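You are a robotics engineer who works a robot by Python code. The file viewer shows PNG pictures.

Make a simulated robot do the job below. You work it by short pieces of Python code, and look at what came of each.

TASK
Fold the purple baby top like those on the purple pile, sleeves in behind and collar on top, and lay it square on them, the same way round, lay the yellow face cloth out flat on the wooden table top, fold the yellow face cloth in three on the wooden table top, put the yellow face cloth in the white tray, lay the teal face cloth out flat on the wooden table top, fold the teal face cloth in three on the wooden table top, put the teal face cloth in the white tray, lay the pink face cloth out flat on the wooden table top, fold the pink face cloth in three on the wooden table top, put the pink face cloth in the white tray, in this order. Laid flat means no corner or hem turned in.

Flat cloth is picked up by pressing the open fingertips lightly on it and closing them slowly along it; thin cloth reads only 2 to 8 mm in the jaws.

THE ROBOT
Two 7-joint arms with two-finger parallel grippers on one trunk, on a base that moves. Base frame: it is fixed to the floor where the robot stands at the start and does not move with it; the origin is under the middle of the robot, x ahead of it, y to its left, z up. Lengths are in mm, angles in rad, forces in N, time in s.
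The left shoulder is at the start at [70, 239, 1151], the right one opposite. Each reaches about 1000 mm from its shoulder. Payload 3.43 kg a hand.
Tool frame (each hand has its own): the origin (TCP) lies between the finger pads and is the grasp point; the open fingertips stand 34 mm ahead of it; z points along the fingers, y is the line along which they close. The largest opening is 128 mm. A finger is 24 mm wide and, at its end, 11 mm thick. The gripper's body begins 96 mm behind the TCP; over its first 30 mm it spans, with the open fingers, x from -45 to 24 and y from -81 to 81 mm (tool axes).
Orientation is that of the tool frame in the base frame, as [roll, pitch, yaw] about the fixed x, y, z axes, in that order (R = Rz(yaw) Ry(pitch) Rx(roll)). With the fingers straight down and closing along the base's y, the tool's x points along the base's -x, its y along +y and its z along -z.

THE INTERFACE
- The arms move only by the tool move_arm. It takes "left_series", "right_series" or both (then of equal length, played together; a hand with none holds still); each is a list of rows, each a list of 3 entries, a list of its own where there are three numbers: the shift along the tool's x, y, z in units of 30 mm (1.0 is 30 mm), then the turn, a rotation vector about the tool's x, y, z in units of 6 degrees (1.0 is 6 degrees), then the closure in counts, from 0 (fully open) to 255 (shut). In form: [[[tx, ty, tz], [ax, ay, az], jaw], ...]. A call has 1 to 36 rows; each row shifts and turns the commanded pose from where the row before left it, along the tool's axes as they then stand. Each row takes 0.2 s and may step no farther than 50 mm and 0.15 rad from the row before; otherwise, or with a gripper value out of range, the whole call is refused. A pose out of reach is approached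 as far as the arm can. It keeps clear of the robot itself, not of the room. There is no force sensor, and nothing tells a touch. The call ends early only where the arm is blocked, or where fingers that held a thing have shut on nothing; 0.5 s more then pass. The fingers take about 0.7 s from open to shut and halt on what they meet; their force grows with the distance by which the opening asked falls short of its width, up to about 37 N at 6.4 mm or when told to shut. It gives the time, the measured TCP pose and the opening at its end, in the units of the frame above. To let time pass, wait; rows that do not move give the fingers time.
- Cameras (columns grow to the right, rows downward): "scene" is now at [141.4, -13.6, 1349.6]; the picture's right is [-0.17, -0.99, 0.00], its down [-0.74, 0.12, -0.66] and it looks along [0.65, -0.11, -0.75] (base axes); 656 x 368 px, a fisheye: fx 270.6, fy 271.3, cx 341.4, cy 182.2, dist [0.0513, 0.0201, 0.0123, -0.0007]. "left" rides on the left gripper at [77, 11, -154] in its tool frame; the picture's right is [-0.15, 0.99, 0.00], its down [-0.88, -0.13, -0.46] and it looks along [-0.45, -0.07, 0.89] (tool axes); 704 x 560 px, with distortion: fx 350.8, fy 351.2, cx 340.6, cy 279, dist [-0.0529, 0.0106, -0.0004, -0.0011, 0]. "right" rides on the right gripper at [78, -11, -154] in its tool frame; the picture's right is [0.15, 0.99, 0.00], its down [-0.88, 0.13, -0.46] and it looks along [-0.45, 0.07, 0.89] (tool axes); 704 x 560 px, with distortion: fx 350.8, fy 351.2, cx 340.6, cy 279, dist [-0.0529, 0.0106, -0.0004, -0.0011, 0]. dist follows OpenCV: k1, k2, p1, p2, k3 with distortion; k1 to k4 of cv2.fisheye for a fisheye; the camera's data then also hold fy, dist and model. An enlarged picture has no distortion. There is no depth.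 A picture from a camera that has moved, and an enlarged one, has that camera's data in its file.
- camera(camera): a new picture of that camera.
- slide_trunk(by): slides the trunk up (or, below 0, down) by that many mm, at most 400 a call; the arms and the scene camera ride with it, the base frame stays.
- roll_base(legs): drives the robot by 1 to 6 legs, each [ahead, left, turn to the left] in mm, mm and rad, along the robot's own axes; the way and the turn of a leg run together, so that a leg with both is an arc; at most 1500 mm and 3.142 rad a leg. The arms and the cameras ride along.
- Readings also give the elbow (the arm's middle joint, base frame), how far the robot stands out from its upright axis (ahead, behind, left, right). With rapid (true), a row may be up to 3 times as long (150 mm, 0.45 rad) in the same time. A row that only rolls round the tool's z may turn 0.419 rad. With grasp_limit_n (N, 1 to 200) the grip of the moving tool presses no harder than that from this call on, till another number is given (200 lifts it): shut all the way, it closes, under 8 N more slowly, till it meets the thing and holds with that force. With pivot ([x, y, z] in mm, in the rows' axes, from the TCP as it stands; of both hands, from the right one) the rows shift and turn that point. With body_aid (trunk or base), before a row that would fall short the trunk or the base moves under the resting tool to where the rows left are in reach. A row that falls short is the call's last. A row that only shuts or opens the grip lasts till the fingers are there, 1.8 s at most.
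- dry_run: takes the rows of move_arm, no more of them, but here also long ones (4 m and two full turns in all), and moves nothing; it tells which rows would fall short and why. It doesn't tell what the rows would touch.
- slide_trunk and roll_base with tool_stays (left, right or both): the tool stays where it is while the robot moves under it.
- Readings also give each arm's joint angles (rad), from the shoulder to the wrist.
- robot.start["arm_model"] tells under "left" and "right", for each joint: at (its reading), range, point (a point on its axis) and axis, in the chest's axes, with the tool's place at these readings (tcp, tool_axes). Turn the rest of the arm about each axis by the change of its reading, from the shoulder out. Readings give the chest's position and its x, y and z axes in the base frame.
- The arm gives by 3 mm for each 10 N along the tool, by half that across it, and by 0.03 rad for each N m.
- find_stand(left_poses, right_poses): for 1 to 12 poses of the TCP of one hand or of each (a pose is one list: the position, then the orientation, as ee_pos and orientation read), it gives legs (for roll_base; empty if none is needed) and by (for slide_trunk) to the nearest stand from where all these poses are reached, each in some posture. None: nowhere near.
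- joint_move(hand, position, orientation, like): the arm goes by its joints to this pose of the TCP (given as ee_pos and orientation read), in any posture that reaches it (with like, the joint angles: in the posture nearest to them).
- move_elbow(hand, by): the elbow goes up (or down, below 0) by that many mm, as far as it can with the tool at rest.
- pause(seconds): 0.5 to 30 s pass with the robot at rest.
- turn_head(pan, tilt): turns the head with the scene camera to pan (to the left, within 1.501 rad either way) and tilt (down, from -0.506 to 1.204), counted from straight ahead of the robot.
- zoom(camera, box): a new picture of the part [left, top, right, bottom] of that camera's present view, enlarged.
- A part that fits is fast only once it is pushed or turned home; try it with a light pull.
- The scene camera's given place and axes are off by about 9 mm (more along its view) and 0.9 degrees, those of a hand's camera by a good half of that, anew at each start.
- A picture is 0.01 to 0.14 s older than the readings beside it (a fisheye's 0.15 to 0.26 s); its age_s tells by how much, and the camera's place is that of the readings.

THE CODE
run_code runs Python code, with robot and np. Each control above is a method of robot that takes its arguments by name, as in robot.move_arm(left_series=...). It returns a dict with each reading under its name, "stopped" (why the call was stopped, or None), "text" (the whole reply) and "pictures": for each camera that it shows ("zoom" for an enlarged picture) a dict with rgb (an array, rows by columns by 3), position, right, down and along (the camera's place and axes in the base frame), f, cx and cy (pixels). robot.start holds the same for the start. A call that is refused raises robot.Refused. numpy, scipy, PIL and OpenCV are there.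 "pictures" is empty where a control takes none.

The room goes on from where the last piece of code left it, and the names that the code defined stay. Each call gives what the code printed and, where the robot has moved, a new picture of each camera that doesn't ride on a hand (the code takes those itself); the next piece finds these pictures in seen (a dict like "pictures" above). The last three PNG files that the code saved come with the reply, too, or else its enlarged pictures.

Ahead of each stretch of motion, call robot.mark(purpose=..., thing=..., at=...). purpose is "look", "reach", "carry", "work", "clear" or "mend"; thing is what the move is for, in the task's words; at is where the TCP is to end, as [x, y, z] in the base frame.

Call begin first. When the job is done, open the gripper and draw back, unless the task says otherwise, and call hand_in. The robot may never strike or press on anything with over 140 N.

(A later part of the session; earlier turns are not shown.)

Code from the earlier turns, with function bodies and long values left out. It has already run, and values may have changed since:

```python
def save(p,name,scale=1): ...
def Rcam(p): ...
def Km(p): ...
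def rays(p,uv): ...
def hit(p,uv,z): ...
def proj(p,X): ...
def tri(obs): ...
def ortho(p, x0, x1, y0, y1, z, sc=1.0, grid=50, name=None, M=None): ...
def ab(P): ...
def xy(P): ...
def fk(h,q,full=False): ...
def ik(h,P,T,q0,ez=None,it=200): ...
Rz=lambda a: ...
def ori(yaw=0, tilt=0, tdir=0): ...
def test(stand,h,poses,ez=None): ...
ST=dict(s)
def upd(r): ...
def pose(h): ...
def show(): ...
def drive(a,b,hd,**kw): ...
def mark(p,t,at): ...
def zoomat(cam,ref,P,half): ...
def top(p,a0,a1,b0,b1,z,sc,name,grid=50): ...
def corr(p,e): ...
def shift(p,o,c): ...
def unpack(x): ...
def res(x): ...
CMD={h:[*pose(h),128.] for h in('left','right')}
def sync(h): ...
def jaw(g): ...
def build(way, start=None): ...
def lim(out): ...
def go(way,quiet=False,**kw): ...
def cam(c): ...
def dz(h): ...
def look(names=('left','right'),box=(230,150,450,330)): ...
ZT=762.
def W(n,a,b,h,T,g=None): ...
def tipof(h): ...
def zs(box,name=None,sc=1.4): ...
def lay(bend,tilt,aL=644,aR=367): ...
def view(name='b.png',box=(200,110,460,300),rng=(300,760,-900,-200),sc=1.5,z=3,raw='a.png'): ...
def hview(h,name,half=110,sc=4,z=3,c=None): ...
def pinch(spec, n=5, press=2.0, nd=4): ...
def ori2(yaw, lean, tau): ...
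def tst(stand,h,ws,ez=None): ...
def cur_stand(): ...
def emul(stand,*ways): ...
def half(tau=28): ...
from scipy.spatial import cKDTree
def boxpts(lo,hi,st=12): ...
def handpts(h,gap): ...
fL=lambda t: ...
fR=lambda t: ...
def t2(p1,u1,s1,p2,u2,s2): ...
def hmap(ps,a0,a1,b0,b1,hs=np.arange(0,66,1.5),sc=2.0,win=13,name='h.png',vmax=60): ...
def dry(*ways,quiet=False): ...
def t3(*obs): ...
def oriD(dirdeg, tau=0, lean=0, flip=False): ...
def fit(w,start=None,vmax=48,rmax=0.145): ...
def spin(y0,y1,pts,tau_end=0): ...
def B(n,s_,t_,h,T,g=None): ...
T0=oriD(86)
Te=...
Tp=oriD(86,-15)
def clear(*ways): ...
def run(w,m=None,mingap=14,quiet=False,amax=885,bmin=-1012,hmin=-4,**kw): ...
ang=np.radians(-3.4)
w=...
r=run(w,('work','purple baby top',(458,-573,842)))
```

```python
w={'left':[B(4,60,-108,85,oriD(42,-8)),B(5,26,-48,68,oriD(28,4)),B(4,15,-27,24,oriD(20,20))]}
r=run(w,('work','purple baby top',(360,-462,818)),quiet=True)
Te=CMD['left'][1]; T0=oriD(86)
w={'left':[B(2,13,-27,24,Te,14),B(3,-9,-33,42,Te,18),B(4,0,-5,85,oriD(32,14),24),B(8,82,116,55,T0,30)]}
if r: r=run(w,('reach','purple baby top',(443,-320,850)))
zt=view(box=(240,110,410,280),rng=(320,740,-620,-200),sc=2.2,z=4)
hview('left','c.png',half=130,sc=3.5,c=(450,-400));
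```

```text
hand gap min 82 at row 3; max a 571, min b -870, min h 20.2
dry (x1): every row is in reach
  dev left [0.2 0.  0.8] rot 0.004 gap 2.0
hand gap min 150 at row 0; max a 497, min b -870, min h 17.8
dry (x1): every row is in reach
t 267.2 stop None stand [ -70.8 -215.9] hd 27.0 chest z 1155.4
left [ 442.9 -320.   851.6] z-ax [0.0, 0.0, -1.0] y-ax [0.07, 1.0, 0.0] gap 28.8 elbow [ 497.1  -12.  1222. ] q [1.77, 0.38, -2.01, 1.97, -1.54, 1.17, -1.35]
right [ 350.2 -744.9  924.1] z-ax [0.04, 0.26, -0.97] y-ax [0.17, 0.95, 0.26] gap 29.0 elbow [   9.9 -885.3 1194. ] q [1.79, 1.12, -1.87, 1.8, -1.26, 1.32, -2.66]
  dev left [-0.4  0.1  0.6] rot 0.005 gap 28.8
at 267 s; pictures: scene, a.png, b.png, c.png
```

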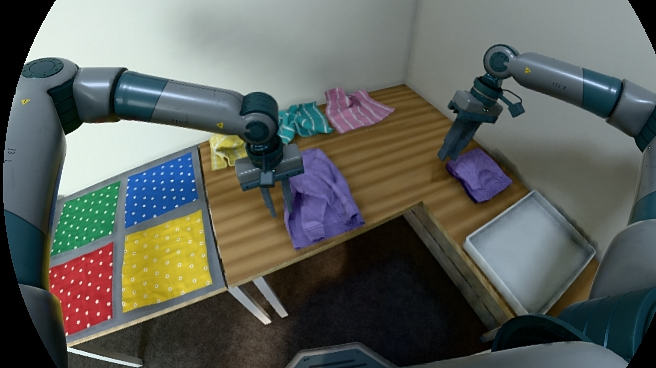

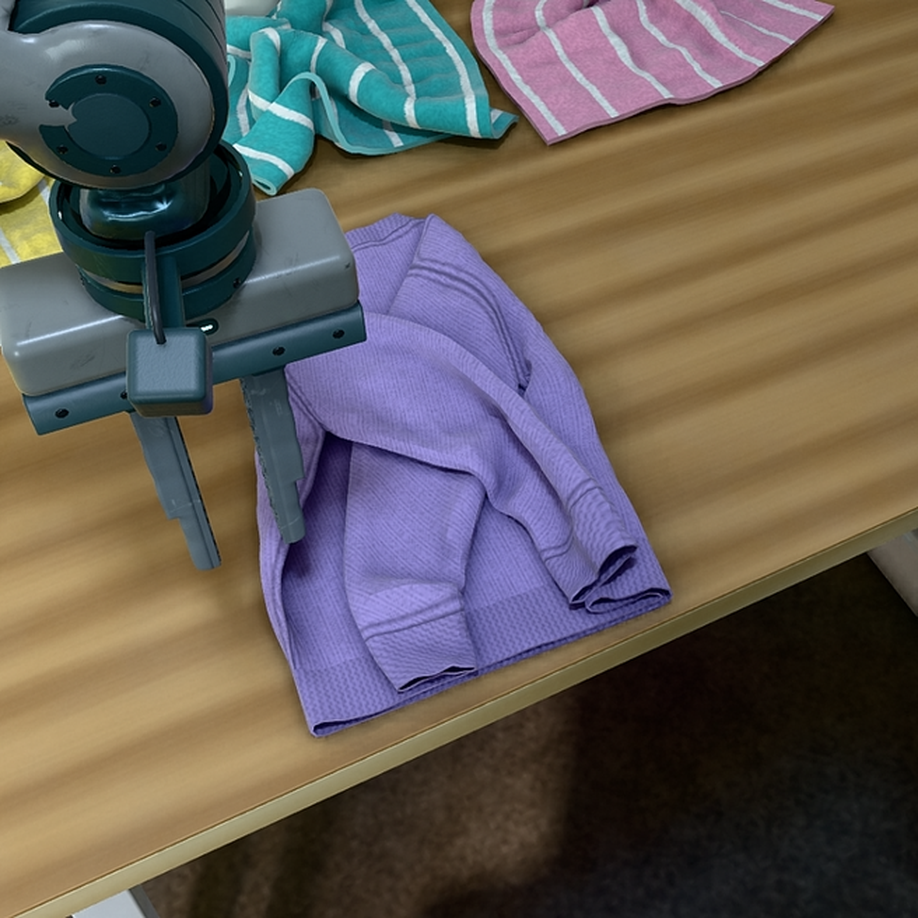

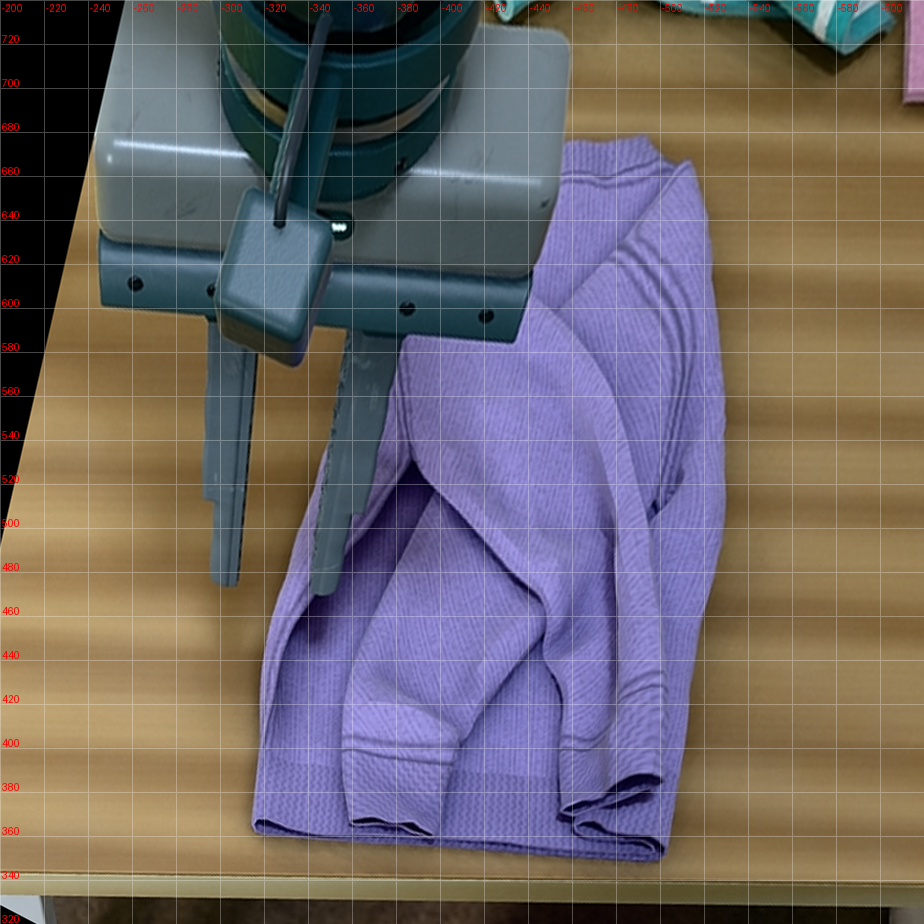

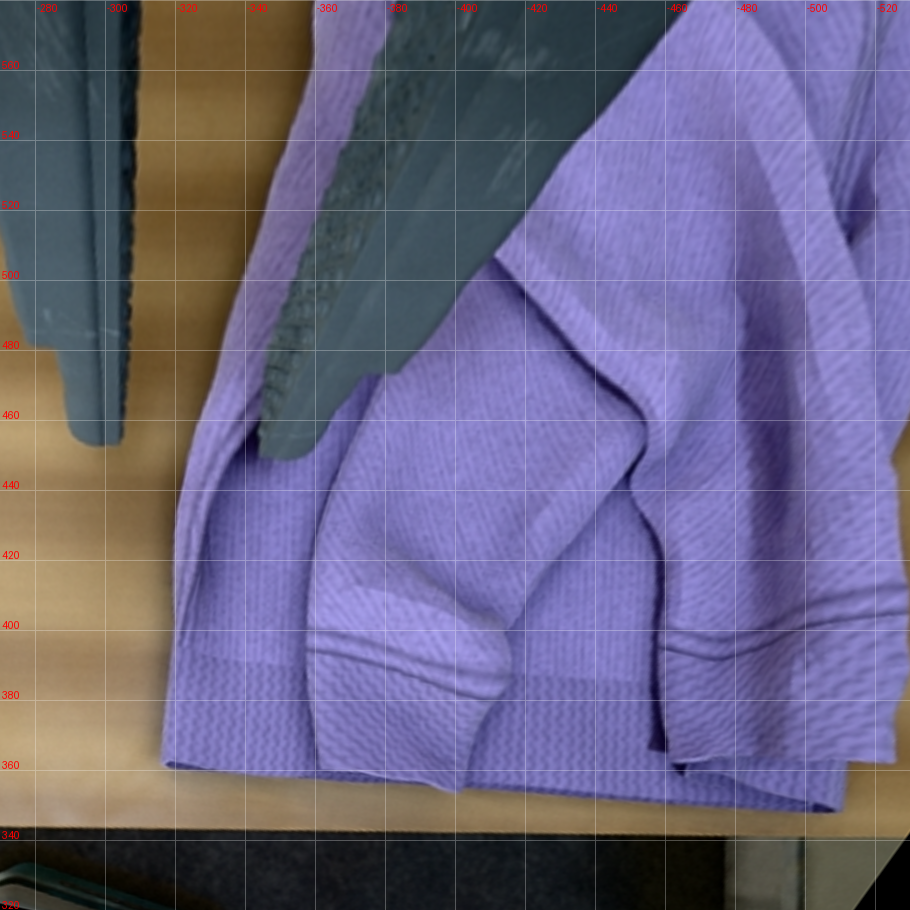

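```python
w={'left':[B(4,74,110,-0.5,T0),B(4,74,100,-1.2,T0,0),B(1,74,99.5,-1.2,T0,0)]}
r=run(w,('reach','purple baby top',(434,-336,795)),quiet=True)
if ST['left_finger_gap']>1.5:
    Te=oriD(86,42)
    w={'left':[B(4,74,85,32,oriD(86,17)),B(6,74,42,24,Te)]}
    r=run(w,('work','purple baby top',(429,-416,811)))
zt=view(box=(240,110,410,280),rng=(320,740,-620,-200),sc=2.2,z=4)
save(robot.zoom(camera='left',box=[150,30,550,350])['pictures']['zoom'],'c.png')
```

```text
hand gap min 292 at row 9; max a 497, min b -870, min h -1.2
dry (x1): every row is in reach
  dev left [0.4 0.8 1.8] rot 0.008 gap 2.6
hand gap min 68 at row 10; max a 488, min b -870, min h -1.2
dry (x1): every row is in reach
t 271.6 stop None stand [ -70.8 -215.9] hd 27.0 chest z 1155.9
left [ 429.6 -415.8  812.5] z-ax [0.05, 0.67, -0.74] y-ax [0.05, 0.74, 0.67] gap 2.6 elbow [ 413.  -272.9 1152. ] q [1.61, -0.28, -2.16, 1.17, -1.26, 1.77, -1.54]
right [ 350.1 -744.9  924.2] z-ax [0.04, 0.26, -0.97] y-ax [0.17, 0.95, 0.26] gap 29.0 elbow [  11.3 -885.3 1194. ] q [1.79, 1.11, -1.87, 1.8, -1.27, 1.32, -2.66]
  dev left [0.3 0.3 1.2] rot 0.004 gap 2.6
at 272 s; pictures: scene, a.png, b.png, c.png
```

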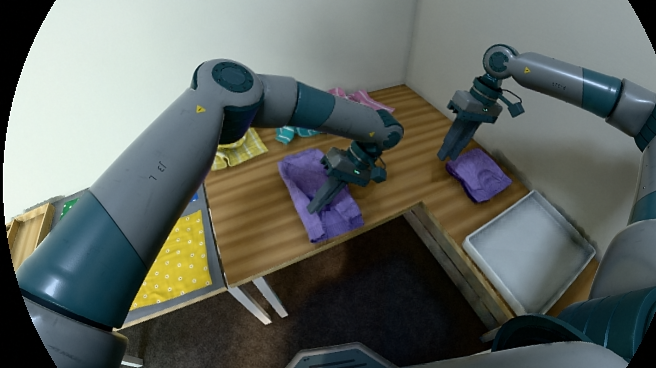

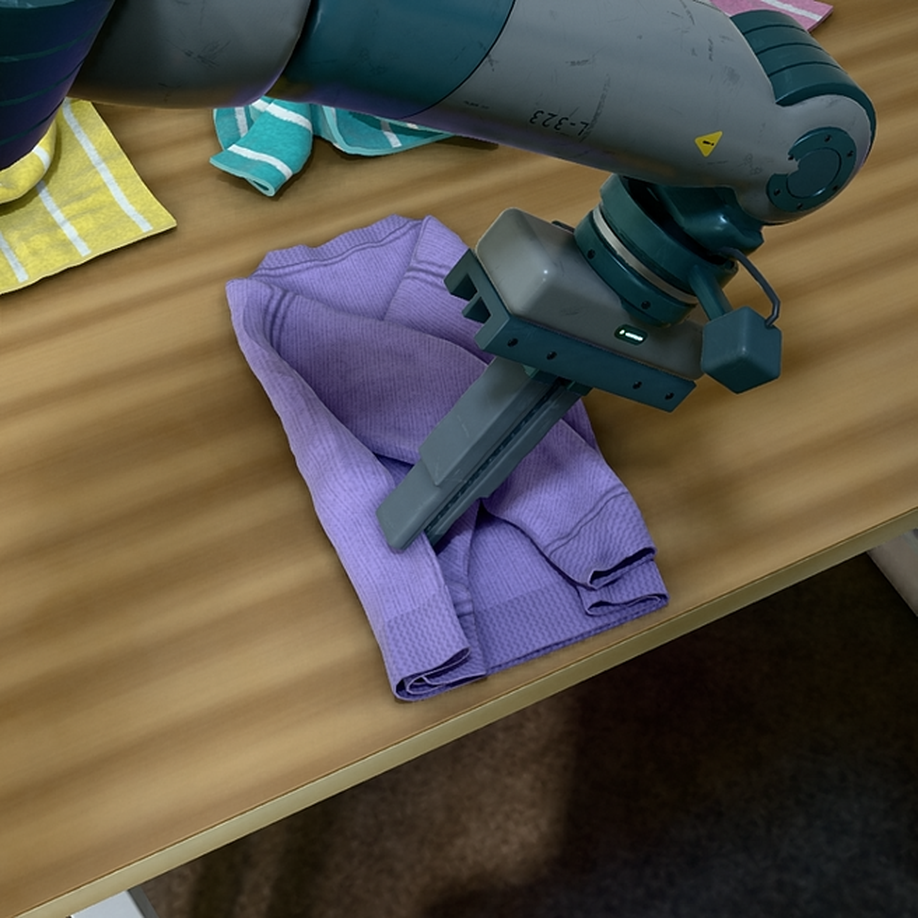

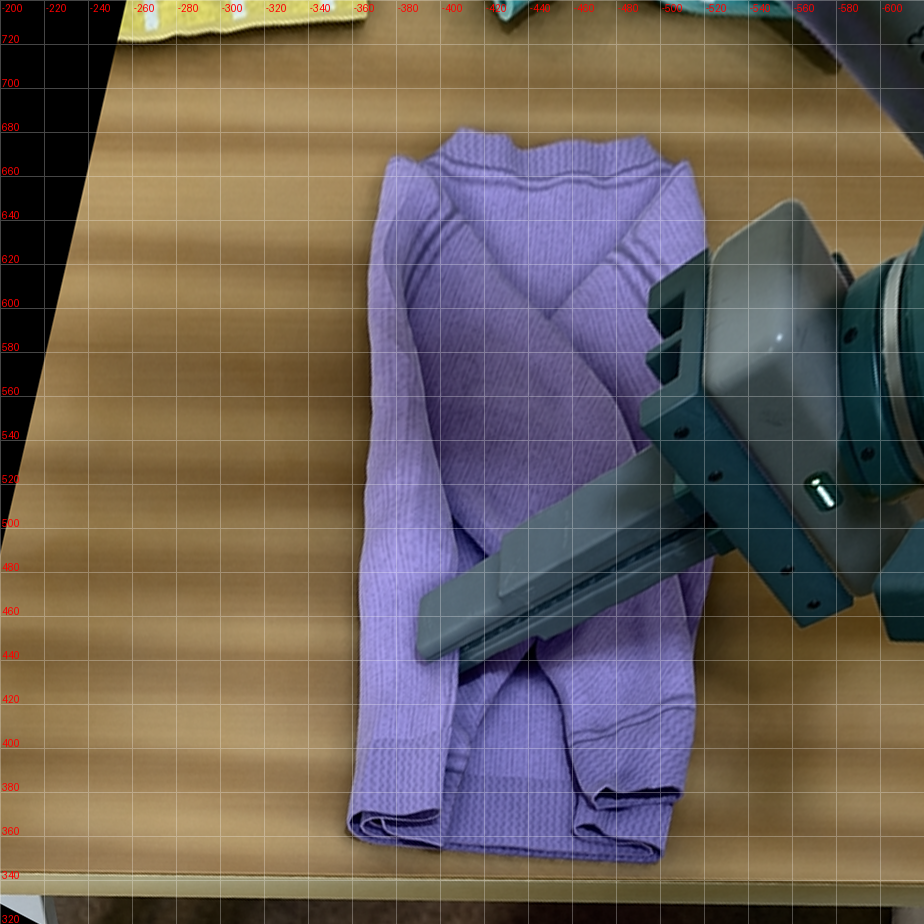

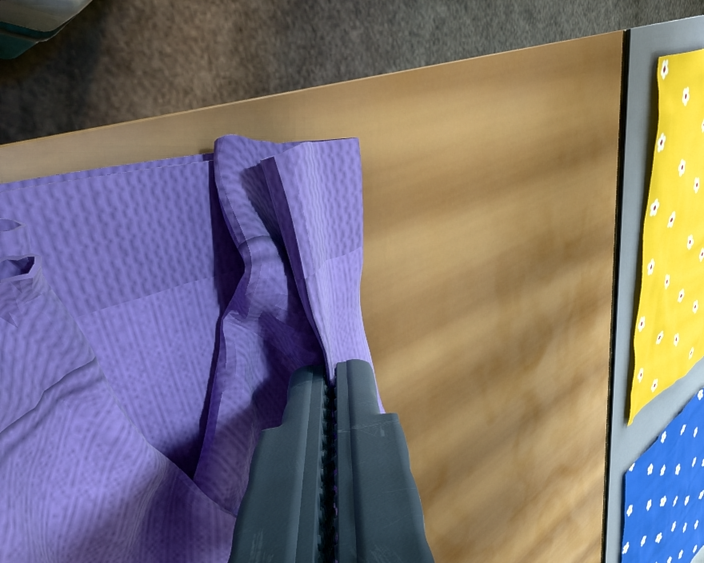

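```python
Tp=oriD(86,12)
w={'left':[B(2,74,47,17,Te),B(3,74,47,19,Te,11),B(3,74,28,38,Te,14),B(5,66,60,40,Tp,8),B(4,60,62,7.5,Tp,8),B(3,80,62,42,Tp,8),B(3,150,63,44,Tp,8),B(4,158,64,8,Tp,8),B(3,175,63,44,Tp,8)]}
r=run(w,('work','purple baby top',(515,-378,802)),quiet=True)
w={'left':[B(3,225,58,42,Tp,8),B(4,232,58,8,Tp,8),B(4,225,70,60,oriD(86,5),8),B(8,150,200,130,oriD(100,-10),24)]}
if r: r=run(w,('work','purple baby top',(590,-387,802)))
zt=view(box=(240,110,410,280),rng=(320,740,-620,-200),sc=2.2,z=4)
```

```text
hand gap min 48 at row 8; max a 584, min b -870, min h 4.4
dry (x1): every row is in reach
  dev left [-0.1  1.1  0.3] rot 0.006 gap 8.1
hand gap min 232 at row 0; max a 641, min b -870, min h 4.9
dry (x1): every row is in reach
t 282.8 stop None stand [ -70.8 -215.9] hd 27.0 chest z 1155.6
left [ 514.6 -233.9  926.4] z-ax [0.03, -0.17, -0.99] y-ax [-0.17, 0.97, -0.17] gap 24.2 elbow [ 466.8  133.  1247. ] q [1.88, 0.72, -1.97, 2.02, -1.48, 1.13, -1.4]
right [ 350.2 -744.5  924.3] z-ax [0.04, 0.26, -0.97] y-ax [0.17, 0.95, 0.26] gap 29.0 elbow [  10.  -885.2 1194. ] q [1.79, 1.12, -1.87, 1.79, -1.26, 1.32, -2.67]
  dev left [-0.4  0.5  0.9] rot 0.003 gap 24.2
at 283 s; pictures: scene, a.png, b.png
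```

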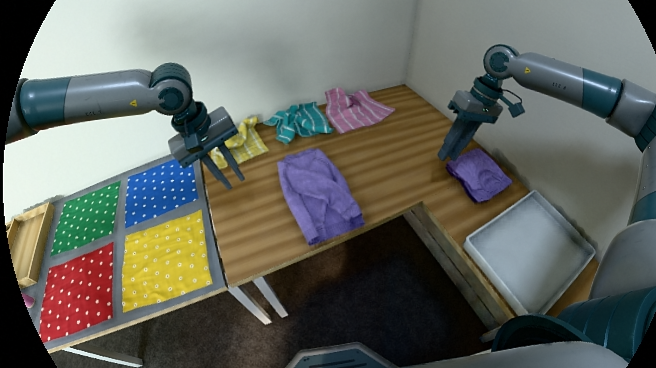

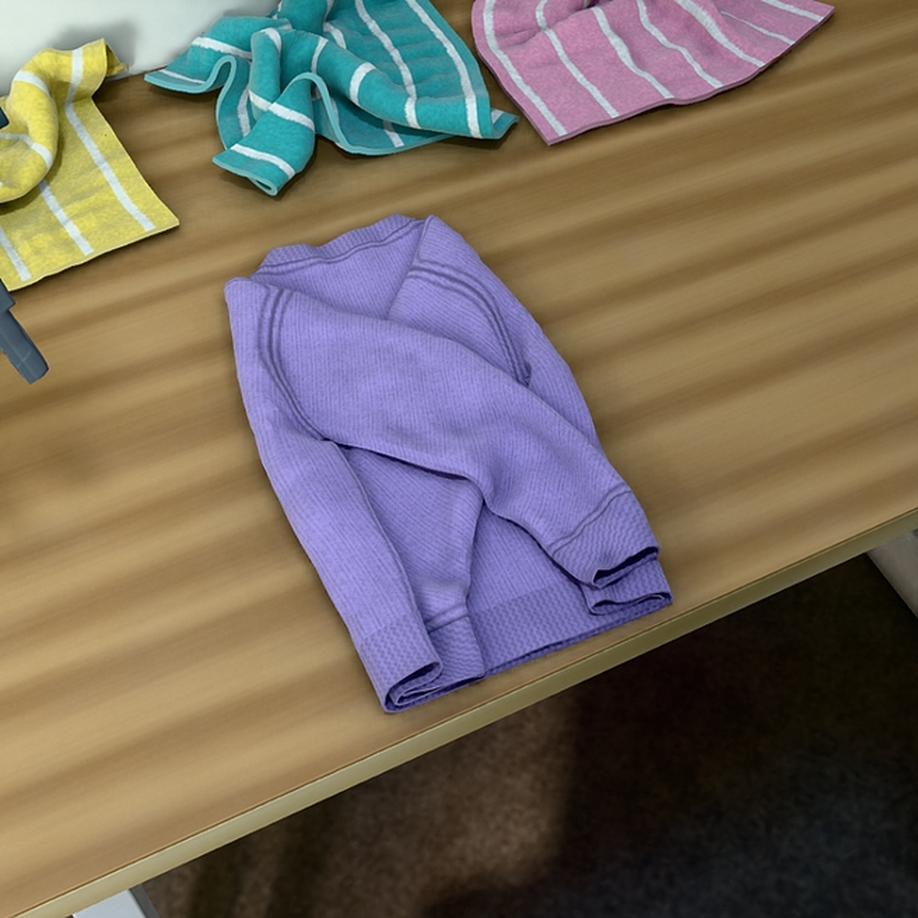

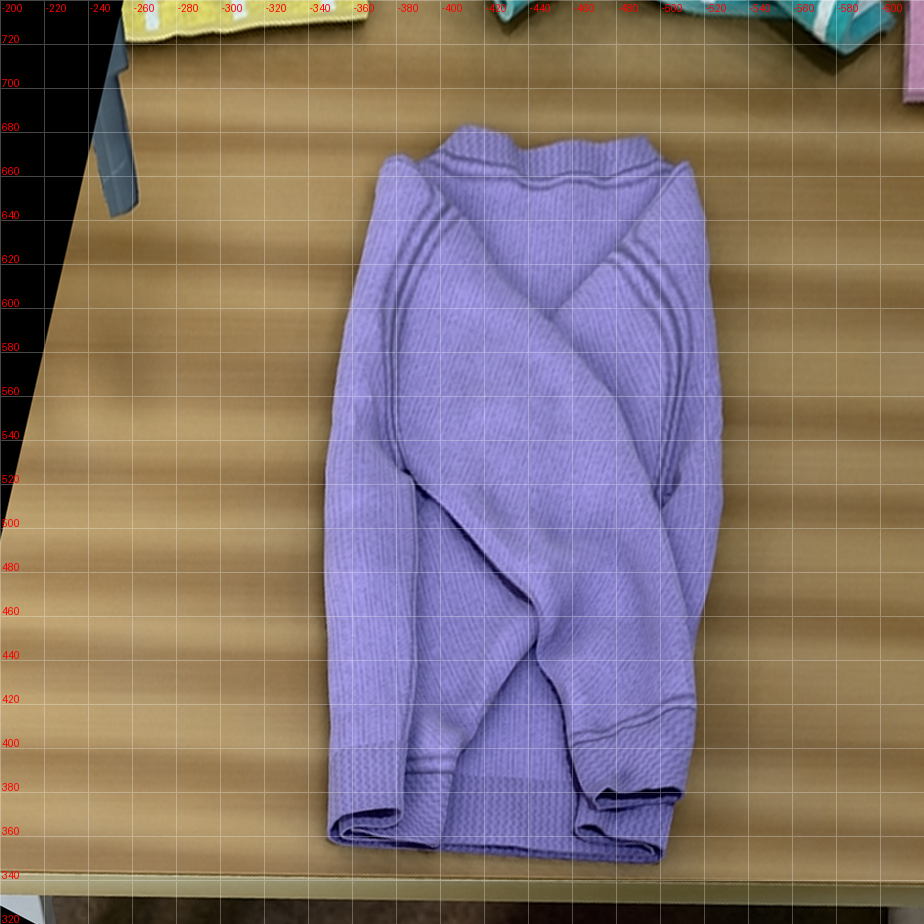

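```python
LE=19
def sh(yaw,lean,tau,rot=-3): return Rz(rot)@ori2(yaw,lean,tau)
TL=sh(90,LE,0); TR=sh(-90,-LE,0)
w={'left':[W(9,600,-290,130,sh(52,14,0),30),W(9,653,-390,45,TL,34)],'right':[W(9,520,-640,130,sh(-50,-16,0),30),W(9,648,-504,45,TR,34)]}
r=run(w,('reach','purple baby top',(648,-515,797)))
hview('left','a.png',half=90,sc=5,z=6); hview('right','b.png',half=90,sc=5,z=6);
```

```text
hand gap min 22 at row 18; max a 739, min b -870, min h 41.1
dry (x1): every row is in reach
t 287.1 stop None stand [ -70.8 -215.9] hd 27.0 chest z 1155.6
left [ 653.6 -377.8  839.9] z-ax [-0.02, -0.33, -0.95] y-ax [-1.0, 0.05, -0.0] gap 33.2 elbow [ 501.3  -14.8 1172. ] q [1.64, 0.38, -1.97, 1.29, -1.23, 0.93, -0.52]
right [ 647.4 -515.1  838.3] z-ax [0.01, 0.33, -0.94] y-ax [1.0, -0.05, -0.0] gap 35.0 elbow [ 313.2 -645.6 1141. ] q [1.56, 0.18, -1.91, 0.79, -1.0, 1.23, -1.36]
  dev left [-0.   1.1  0.8] rot 0.002 gap 33.2
  dev right [ 0.  -0.  -0.8] rot 0.007 gap 35.0
at 287 s; pictures: scene, a.png, b.png
```

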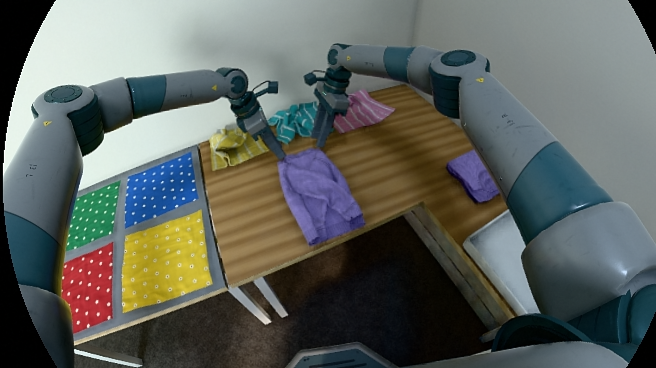

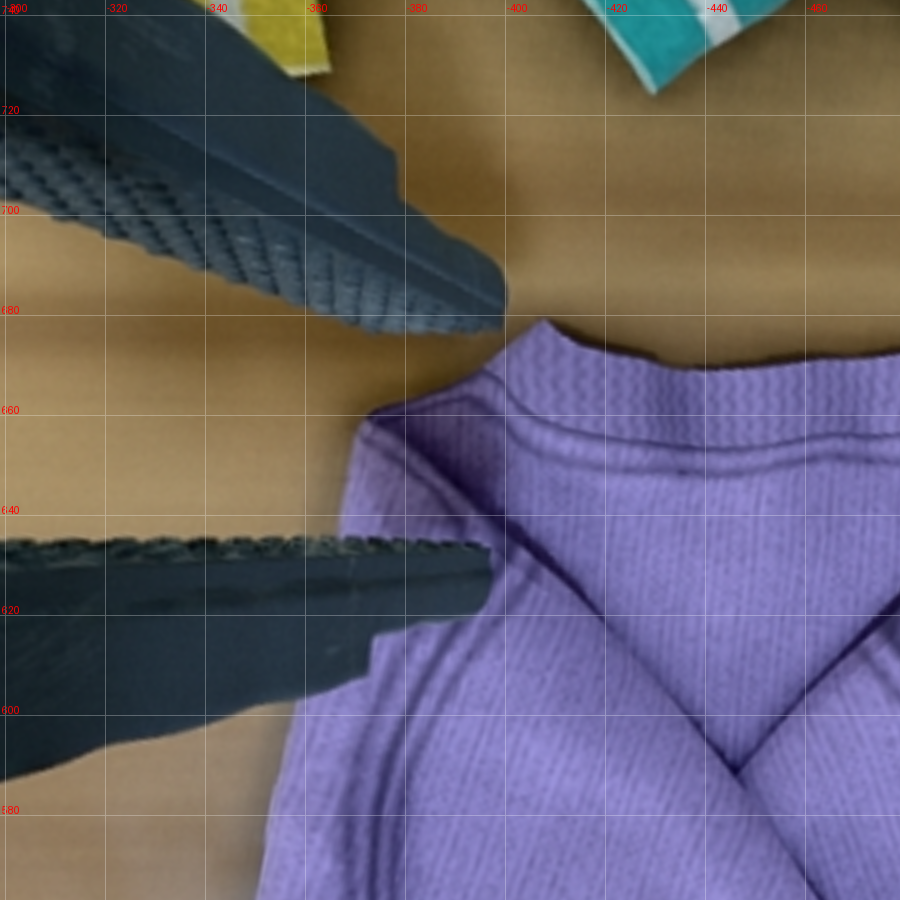

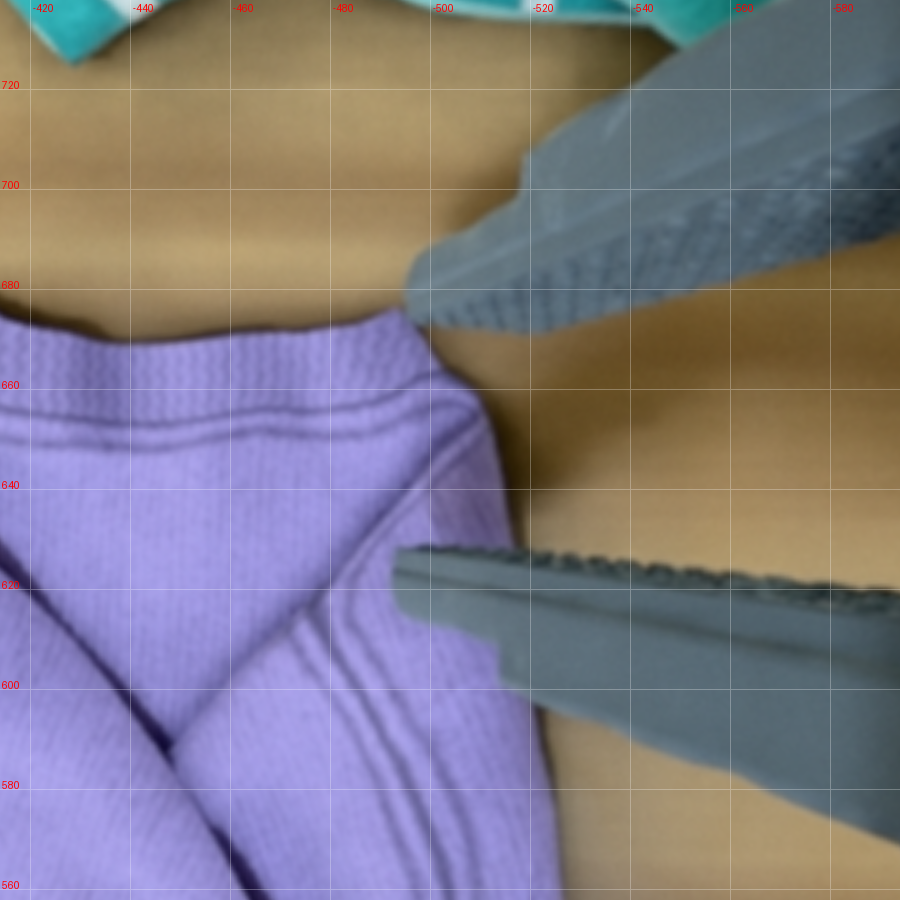

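```python
import inspect
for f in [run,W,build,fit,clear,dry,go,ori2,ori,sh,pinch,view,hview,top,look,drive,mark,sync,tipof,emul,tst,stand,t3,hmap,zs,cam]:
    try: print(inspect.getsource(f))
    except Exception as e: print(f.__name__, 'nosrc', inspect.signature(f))
show()
```

```text
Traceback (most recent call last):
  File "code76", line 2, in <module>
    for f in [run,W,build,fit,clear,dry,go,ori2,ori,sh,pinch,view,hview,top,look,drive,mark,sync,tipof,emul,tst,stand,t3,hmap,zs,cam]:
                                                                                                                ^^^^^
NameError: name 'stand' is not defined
at 287 s; pictures: none, as the robot has not moved
```

```python
import inspect, types
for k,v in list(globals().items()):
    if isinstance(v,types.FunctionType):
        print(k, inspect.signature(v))
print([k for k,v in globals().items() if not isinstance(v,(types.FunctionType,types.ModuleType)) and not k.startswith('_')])
show()
```

```text
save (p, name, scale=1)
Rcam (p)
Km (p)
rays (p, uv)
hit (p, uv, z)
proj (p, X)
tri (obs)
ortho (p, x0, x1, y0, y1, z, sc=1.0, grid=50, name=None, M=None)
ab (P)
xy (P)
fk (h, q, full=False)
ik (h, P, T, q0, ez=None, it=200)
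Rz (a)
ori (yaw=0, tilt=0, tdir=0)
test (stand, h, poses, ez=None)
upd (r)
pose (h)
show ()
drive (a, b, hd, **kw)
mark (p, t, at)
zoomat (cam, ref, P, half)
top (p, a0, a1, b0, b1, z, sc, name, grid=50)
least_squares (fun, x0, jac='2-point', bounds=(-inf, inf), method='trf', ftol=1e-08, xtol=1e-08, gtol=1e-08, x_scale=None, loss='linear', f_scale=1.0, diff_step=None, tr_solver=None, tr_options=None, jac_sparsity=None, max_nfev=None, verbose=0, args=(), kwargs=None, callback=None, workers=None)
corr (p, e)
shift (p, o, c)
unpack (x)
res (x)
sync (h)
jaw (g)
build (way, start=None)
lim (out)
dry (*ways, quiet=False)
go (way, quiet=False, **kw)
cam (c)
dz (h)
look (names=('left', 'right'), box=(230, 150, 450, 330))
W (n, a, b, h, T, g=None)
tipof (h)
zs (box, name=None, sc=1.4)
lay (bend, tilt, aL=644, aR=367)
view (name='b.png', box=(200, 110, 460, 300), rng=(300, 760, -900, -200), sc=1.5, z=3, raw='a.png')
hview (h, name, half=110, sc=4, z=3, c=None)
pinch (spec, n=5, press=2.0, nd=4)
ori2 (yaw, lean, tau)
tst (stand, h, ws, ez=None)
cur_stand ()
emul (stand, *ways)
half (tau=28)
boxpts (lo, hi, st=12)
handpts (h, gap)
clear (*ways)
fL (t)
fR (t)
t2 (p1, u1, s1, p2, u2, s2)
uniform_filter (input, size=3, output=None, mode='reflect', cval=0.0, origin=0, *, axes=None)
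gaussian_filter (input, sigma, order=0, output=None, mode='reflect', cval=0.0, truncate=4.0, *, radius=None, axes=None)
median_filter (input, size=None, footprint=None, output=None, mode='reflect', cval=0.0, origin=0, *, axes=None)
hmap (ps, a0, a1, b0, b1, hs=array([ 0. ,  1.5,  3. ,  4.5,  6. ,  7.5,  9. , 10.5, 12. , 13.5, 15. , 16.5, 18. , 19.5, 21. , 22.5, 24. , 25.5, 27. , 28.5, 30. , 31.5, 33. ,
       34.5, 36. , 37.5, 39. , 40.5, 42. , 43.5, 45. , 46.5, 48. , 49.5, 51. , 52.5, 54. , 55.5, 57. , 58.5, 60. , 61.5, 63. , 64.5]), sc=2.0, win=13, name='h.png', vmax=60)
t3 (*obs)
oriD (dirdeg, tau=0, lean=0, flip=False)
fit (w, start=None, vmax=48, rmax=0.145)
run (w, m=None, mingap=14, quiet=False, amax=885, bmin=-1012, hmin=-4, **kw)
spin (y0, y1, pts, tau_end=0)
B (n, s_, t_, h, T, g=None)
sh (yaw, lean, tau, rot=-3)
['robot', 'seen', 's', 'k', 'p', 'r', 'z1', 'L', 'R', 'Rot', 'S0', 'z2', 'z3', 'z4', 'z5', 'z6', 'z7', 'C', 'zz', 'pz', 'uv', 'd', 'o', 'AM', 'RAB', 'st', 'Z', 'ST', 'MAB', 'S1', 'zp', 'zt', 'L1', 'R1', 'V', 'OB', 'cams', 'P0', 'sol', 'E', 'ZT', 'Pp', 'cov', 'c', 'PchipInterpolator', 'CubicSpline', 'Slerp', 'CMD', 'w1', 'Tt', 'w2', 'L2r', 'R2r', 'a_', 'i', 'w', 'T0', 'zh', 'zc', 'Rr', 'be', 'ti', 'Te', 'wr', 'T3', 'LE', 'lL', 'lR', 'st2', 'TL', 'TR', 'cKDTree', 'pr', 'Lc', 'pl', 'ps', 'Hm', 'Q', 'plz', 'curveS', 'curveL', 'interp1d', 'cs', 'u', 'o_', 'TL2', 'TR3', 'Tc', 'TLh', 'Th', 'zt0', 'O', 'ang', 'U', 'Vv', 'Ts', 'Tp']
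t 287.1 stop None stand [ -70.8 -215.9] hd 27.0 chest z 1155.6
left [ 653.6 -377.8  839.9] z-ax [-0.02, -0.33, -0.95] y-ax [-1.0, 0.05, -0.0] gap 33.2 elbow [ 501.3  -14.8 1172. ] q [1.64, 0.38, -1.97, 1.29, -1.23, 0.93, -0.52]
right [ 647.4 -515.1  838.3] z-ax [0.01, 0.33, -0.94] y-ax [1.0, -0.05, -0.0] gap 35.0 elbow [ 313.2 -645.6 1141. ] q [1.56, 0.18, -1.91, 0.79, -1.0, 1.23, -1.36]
at 287 s; pictures: none, as the robot has not moved
```

```python
view(box=(240,110,410,280),rng=(320,740,-620,-200))
pl=cam('left'); pr=cam('right')
im=np.hstack([pl['rgb'],pr['rgb']])
from PIL import Image
Image.fromarray(im).save('c.png')
print(tipof('left'),tipof('right'))
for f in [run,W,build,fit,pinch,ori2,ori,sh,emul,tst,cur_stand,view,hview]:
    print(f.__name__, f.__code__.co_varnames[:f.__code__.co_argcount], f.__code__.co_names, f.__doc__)
```

```text
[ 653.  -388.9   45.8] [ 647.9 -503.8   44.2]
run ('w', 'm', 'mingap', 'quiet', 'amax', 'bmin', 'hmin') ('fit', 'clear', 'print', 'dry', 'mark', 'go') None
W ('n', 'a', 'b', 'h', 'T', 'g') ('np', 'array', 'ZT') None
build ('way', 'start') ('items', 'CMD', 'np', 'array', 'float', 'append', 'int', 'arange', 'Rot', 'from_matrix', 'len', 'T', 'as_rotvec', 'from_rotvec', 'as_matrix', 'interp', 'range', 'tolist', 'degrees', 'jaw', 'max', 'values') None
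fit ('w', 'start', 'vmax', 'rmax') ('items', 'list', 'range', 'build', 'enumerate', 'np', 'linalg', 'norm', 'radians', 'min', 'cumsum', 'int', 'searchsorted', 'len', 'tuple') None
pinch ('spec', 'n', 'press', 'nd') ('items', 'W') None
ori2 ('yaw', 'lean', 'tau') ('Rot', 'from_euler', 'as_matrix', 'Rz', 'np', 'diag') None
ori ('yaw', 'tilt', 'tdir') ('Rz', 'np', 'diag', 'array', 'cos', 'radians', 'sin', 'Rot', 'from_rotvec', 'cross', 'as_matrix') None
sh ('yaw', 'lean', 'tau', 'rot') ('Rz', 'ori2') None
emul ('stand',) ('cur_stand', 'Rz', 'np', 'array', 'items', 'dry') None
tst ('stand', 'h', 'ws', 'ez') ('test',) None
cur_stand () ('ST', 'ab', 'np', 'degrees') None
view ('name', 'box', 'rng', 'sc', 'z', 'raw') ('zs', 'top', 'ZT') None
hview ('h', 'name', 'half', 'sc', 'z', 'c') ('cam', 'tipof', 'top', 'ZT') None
at 287 s; pictures: a.png, b.png, c.png
```

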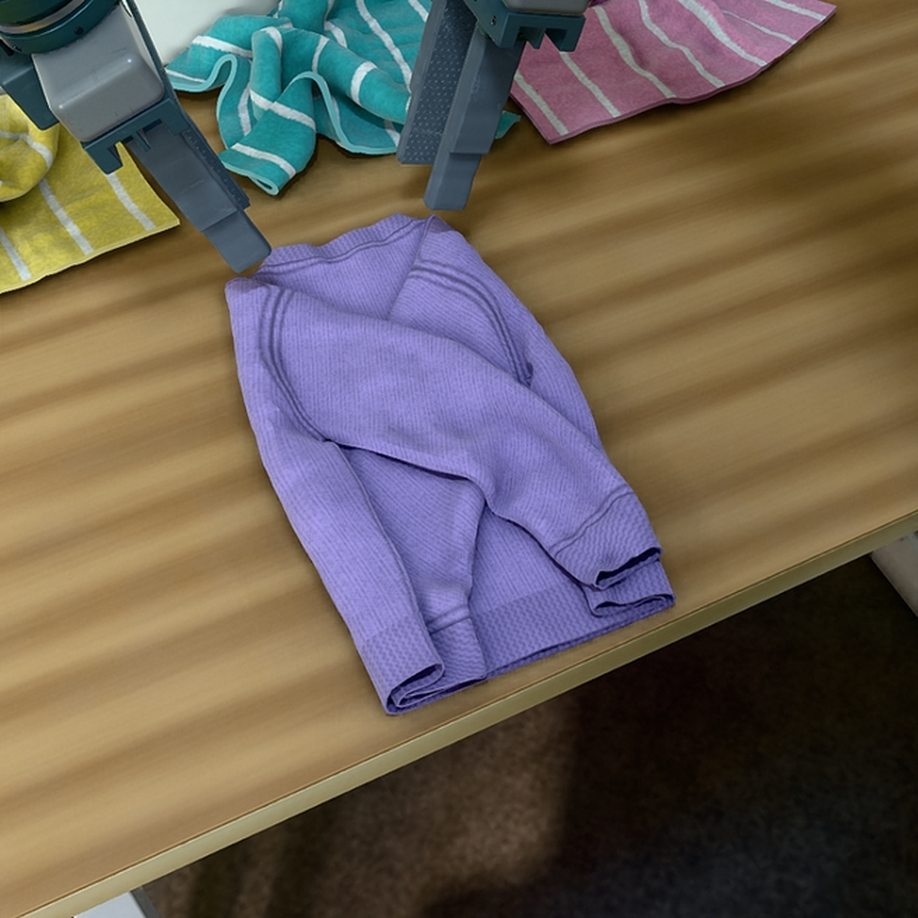

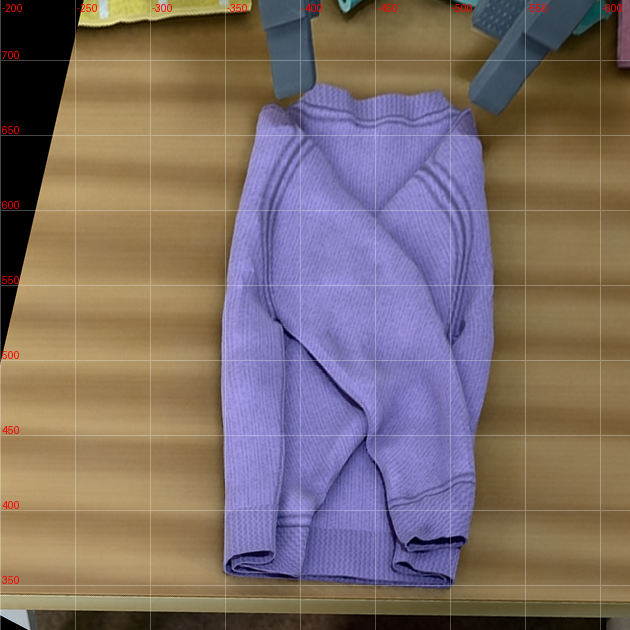

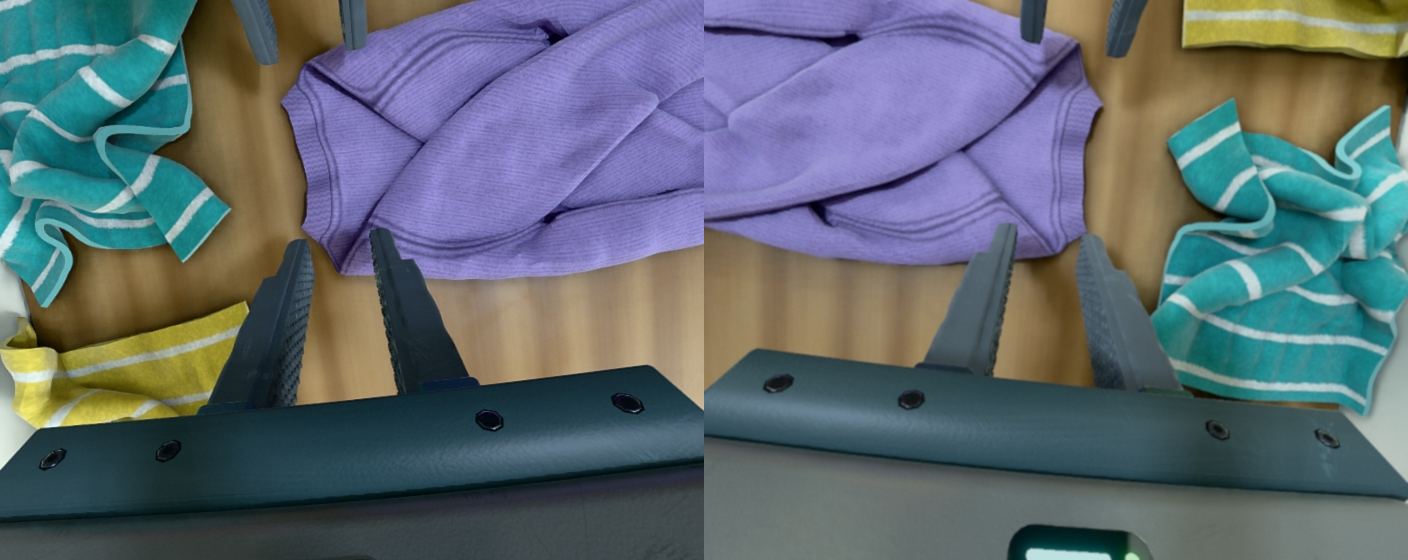

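```python
sync('left'); sync('right')
TL=sh(90,19,0); TR=sh(-90,-19,0)
wp={'left':[W(4,648,-388,2.5,TL,34),W(5,648,-388,0.8,TL,0),W(1,648,-388,0.8,TL,0)],
    'right':[W(4,644,-502,2.5,TR,34),W(5,644,-502,0.8,TR,0),W(1,644,-502,0.8,TR,0)]}
def foldway(a0,b0,sgn,da,db):
    pts=[(2,630,74,3,.1),(2,575,125,10,.35),(2,518,138,17,.6),(2,462,118,23,.8),(2,425,66,28,1),(2,419,36,28,1)]
    out=[]
    for n,a,h,tau,f in pts:
        out.append(W(n,a+da*(1-f)+ (1 if sgn>0 else -1)*2*f,b0+db*f,h,sh(90*sgn,19*sgn,tau),0))
    return out
wf={'left':foldway(648,-388,1,0,20),'right':foldway(644,-502,-1,-4,20)}
print(dry(wp,wf)); print(clear(wp,wf))
```

```text
dry (x1): every row is in reach
True
hand gap min 22 at row 18; max a 739, min b -662, min h -3.1
(np.float64(22.029707243918967), np.float64(739.2002659154799), np.float64(-662.0850155888608), np.float64(-3.106817853485836))
at 287 s; pictures: scene
```

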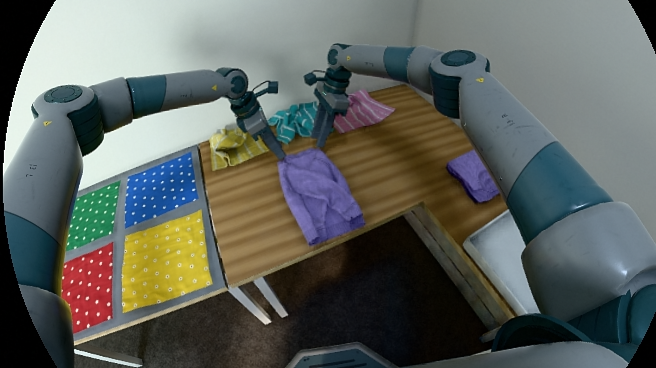

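```python
r=run(wp,('reach','purple baby top',(646,-445,35)))
view(box=(240,110,410,280),rng=(320,740,-620,-200))
pl=cam('left'); pr=cam('right')
Image.fromarray(np.hstack([pl['rgb'],pr['rgb']])).save('c.png')
print(tipof('left'),tipof('right'))
```

```text
hand gap min 22 at row 4; max a 739, min b -662, min h -3.1
dry (x1): every row is in reach
t 294.8 stop None stand [ -70.8 -215.9] hd 27.0 chest z 1155.6
left [ 648.6 -377.   799.3] z-ax [-0.02, -0.33, -0.94] y-ax [-1.0, 0.05, -0.0] gap 5.5 elbow [ 501.3  -19.1 1146. ] q [1.58, 0.37, -1.98, 1.27, -1.26, 0.89, -0.52]
right [ 643.  -512.7  799.4] z-ax [0.02, 0.32, -0.95] y-ax [1.0, -0.06, 0.01] gap 2.9 elbow [ 313.2 -642.8 1117. ] q [1.5, 0.18, -1.92, 0.78, -1.02, 1.18, -1.36]
  dev left [ 0.  -0.   4.4] rot 0.003 gap 5.5
  dev right [-0.4  0.3  4.5] rot 0.008 gap 2.9
[ 648.1 -388.1    5.2] [ 643.8 -501.7    5.2]
at 295 s; pictures: scene, a.png, b.png, c.png
```

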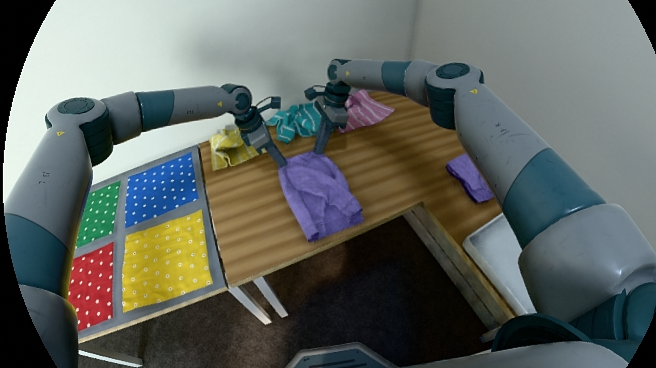

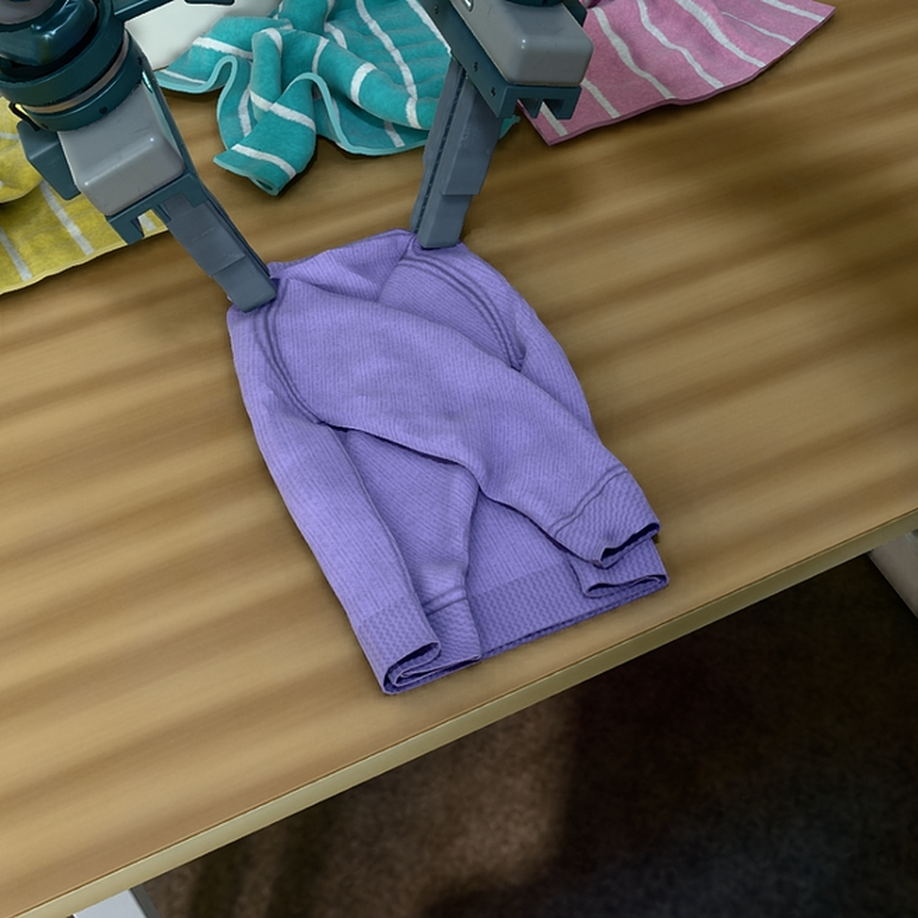

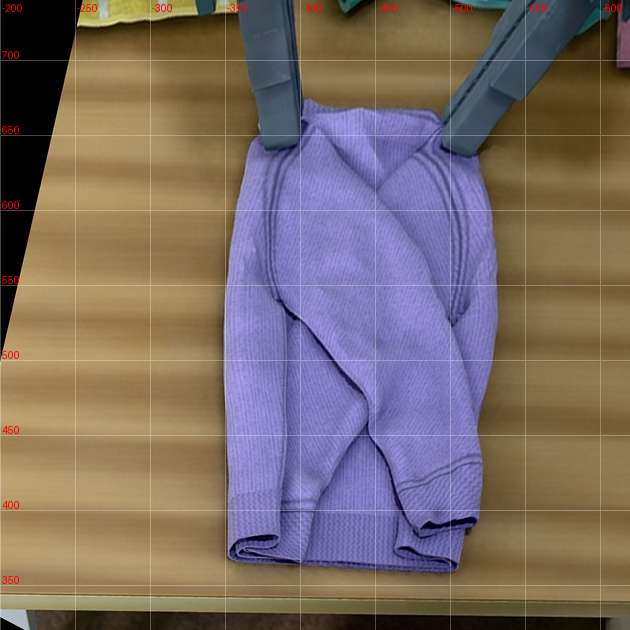

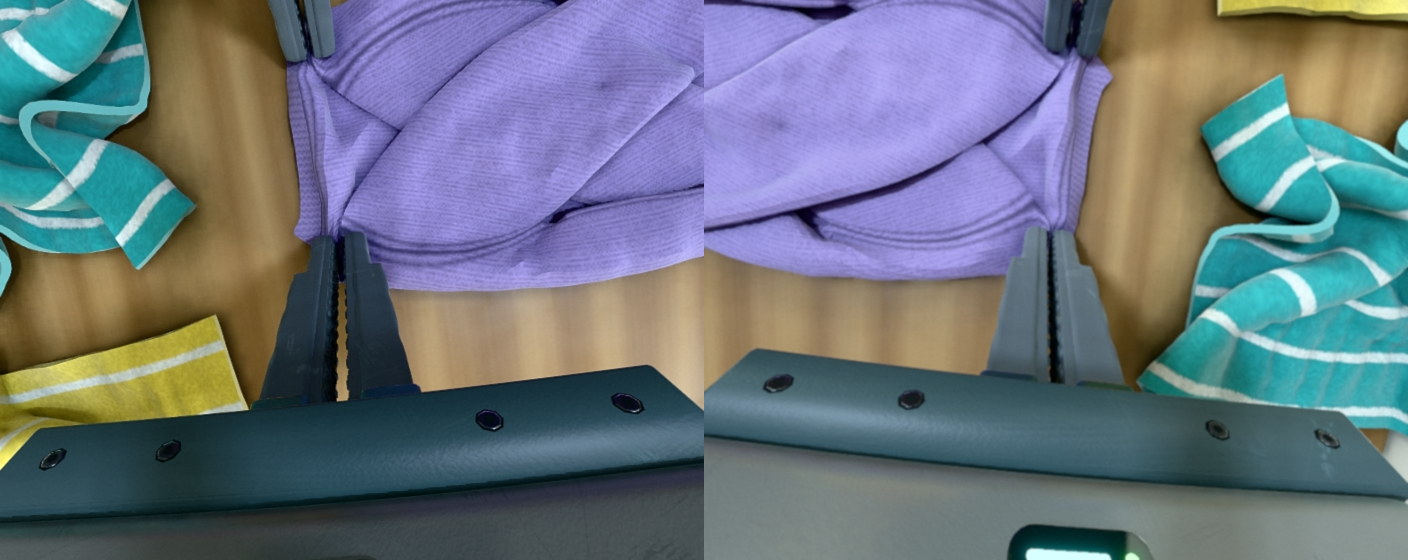

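```python
def foldway(b0,sgn,da,db):
    pts=[(2,628,72,3,.1),(2,572,122,10,.35),(2,514,134,17,.6),(2,460,116,23,.8),(2,424,68,28,1)]
    return [W(n,a+da*(1-f)+sgn*2.5*f,b0+db*f,h,sh(90*sgn,19*sgn,tau),0) for n,a,h,tau,f in pts]
wf={'left':foldway(-388,1,0,17),'right':foldway(-502,-1,-4,17)}
r=run(wf,('work','purple baby top',(420,-428,100)))
view(box=(240,110,410,280),rng=(320,740,-620,-200))
pl=cam('left'); pr=cam('right')
Image.fromarray(np.hstack([pl['rgb'],pr['rgb']])).save('c.png')
print(tipof('left'),tipof('right'))
```

```text
hand gap min 22 at row 8; max a 734, min b -659, min h -3.1
dry (x1): every row is in reach
t 297.5 stop None stand [ -70.8 -215.9] hd 27.0 chest z 1155.3
left [ 411.6 -359.8  858.4] z-ax [0.42, -0.34, -0.84] y-ax [-0.88, 0.05, -0.47] gap 3.3 elbow [ 494.3  -51.6 1228. ] q [1.79, 0.28, -2.14, 2.34, -2.41, 1.21, 0.93]
right [ 405.3 -494.7  858.2] z-ax [0.46, 0.3, -0.84] y-ax [0.88, -0.05, 0.47] gap 2.9 elbow [ 147.1 -830.1 1205. ] q [1.78, 0.76, -2.15, 2.26, -2.25, 0.71, -0.11]
  dev left [-0.4 -0.7  0. ] rot 0.007 gap 3.3
  dev right [-0.5  0.6 -0.2] rot 0.008 gap 2.9
[ 426.  -371.5   67.9] [ 421.  -484.7   67.7]
at 298 s; pictures: scene, a.png, b.png, c.png
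```

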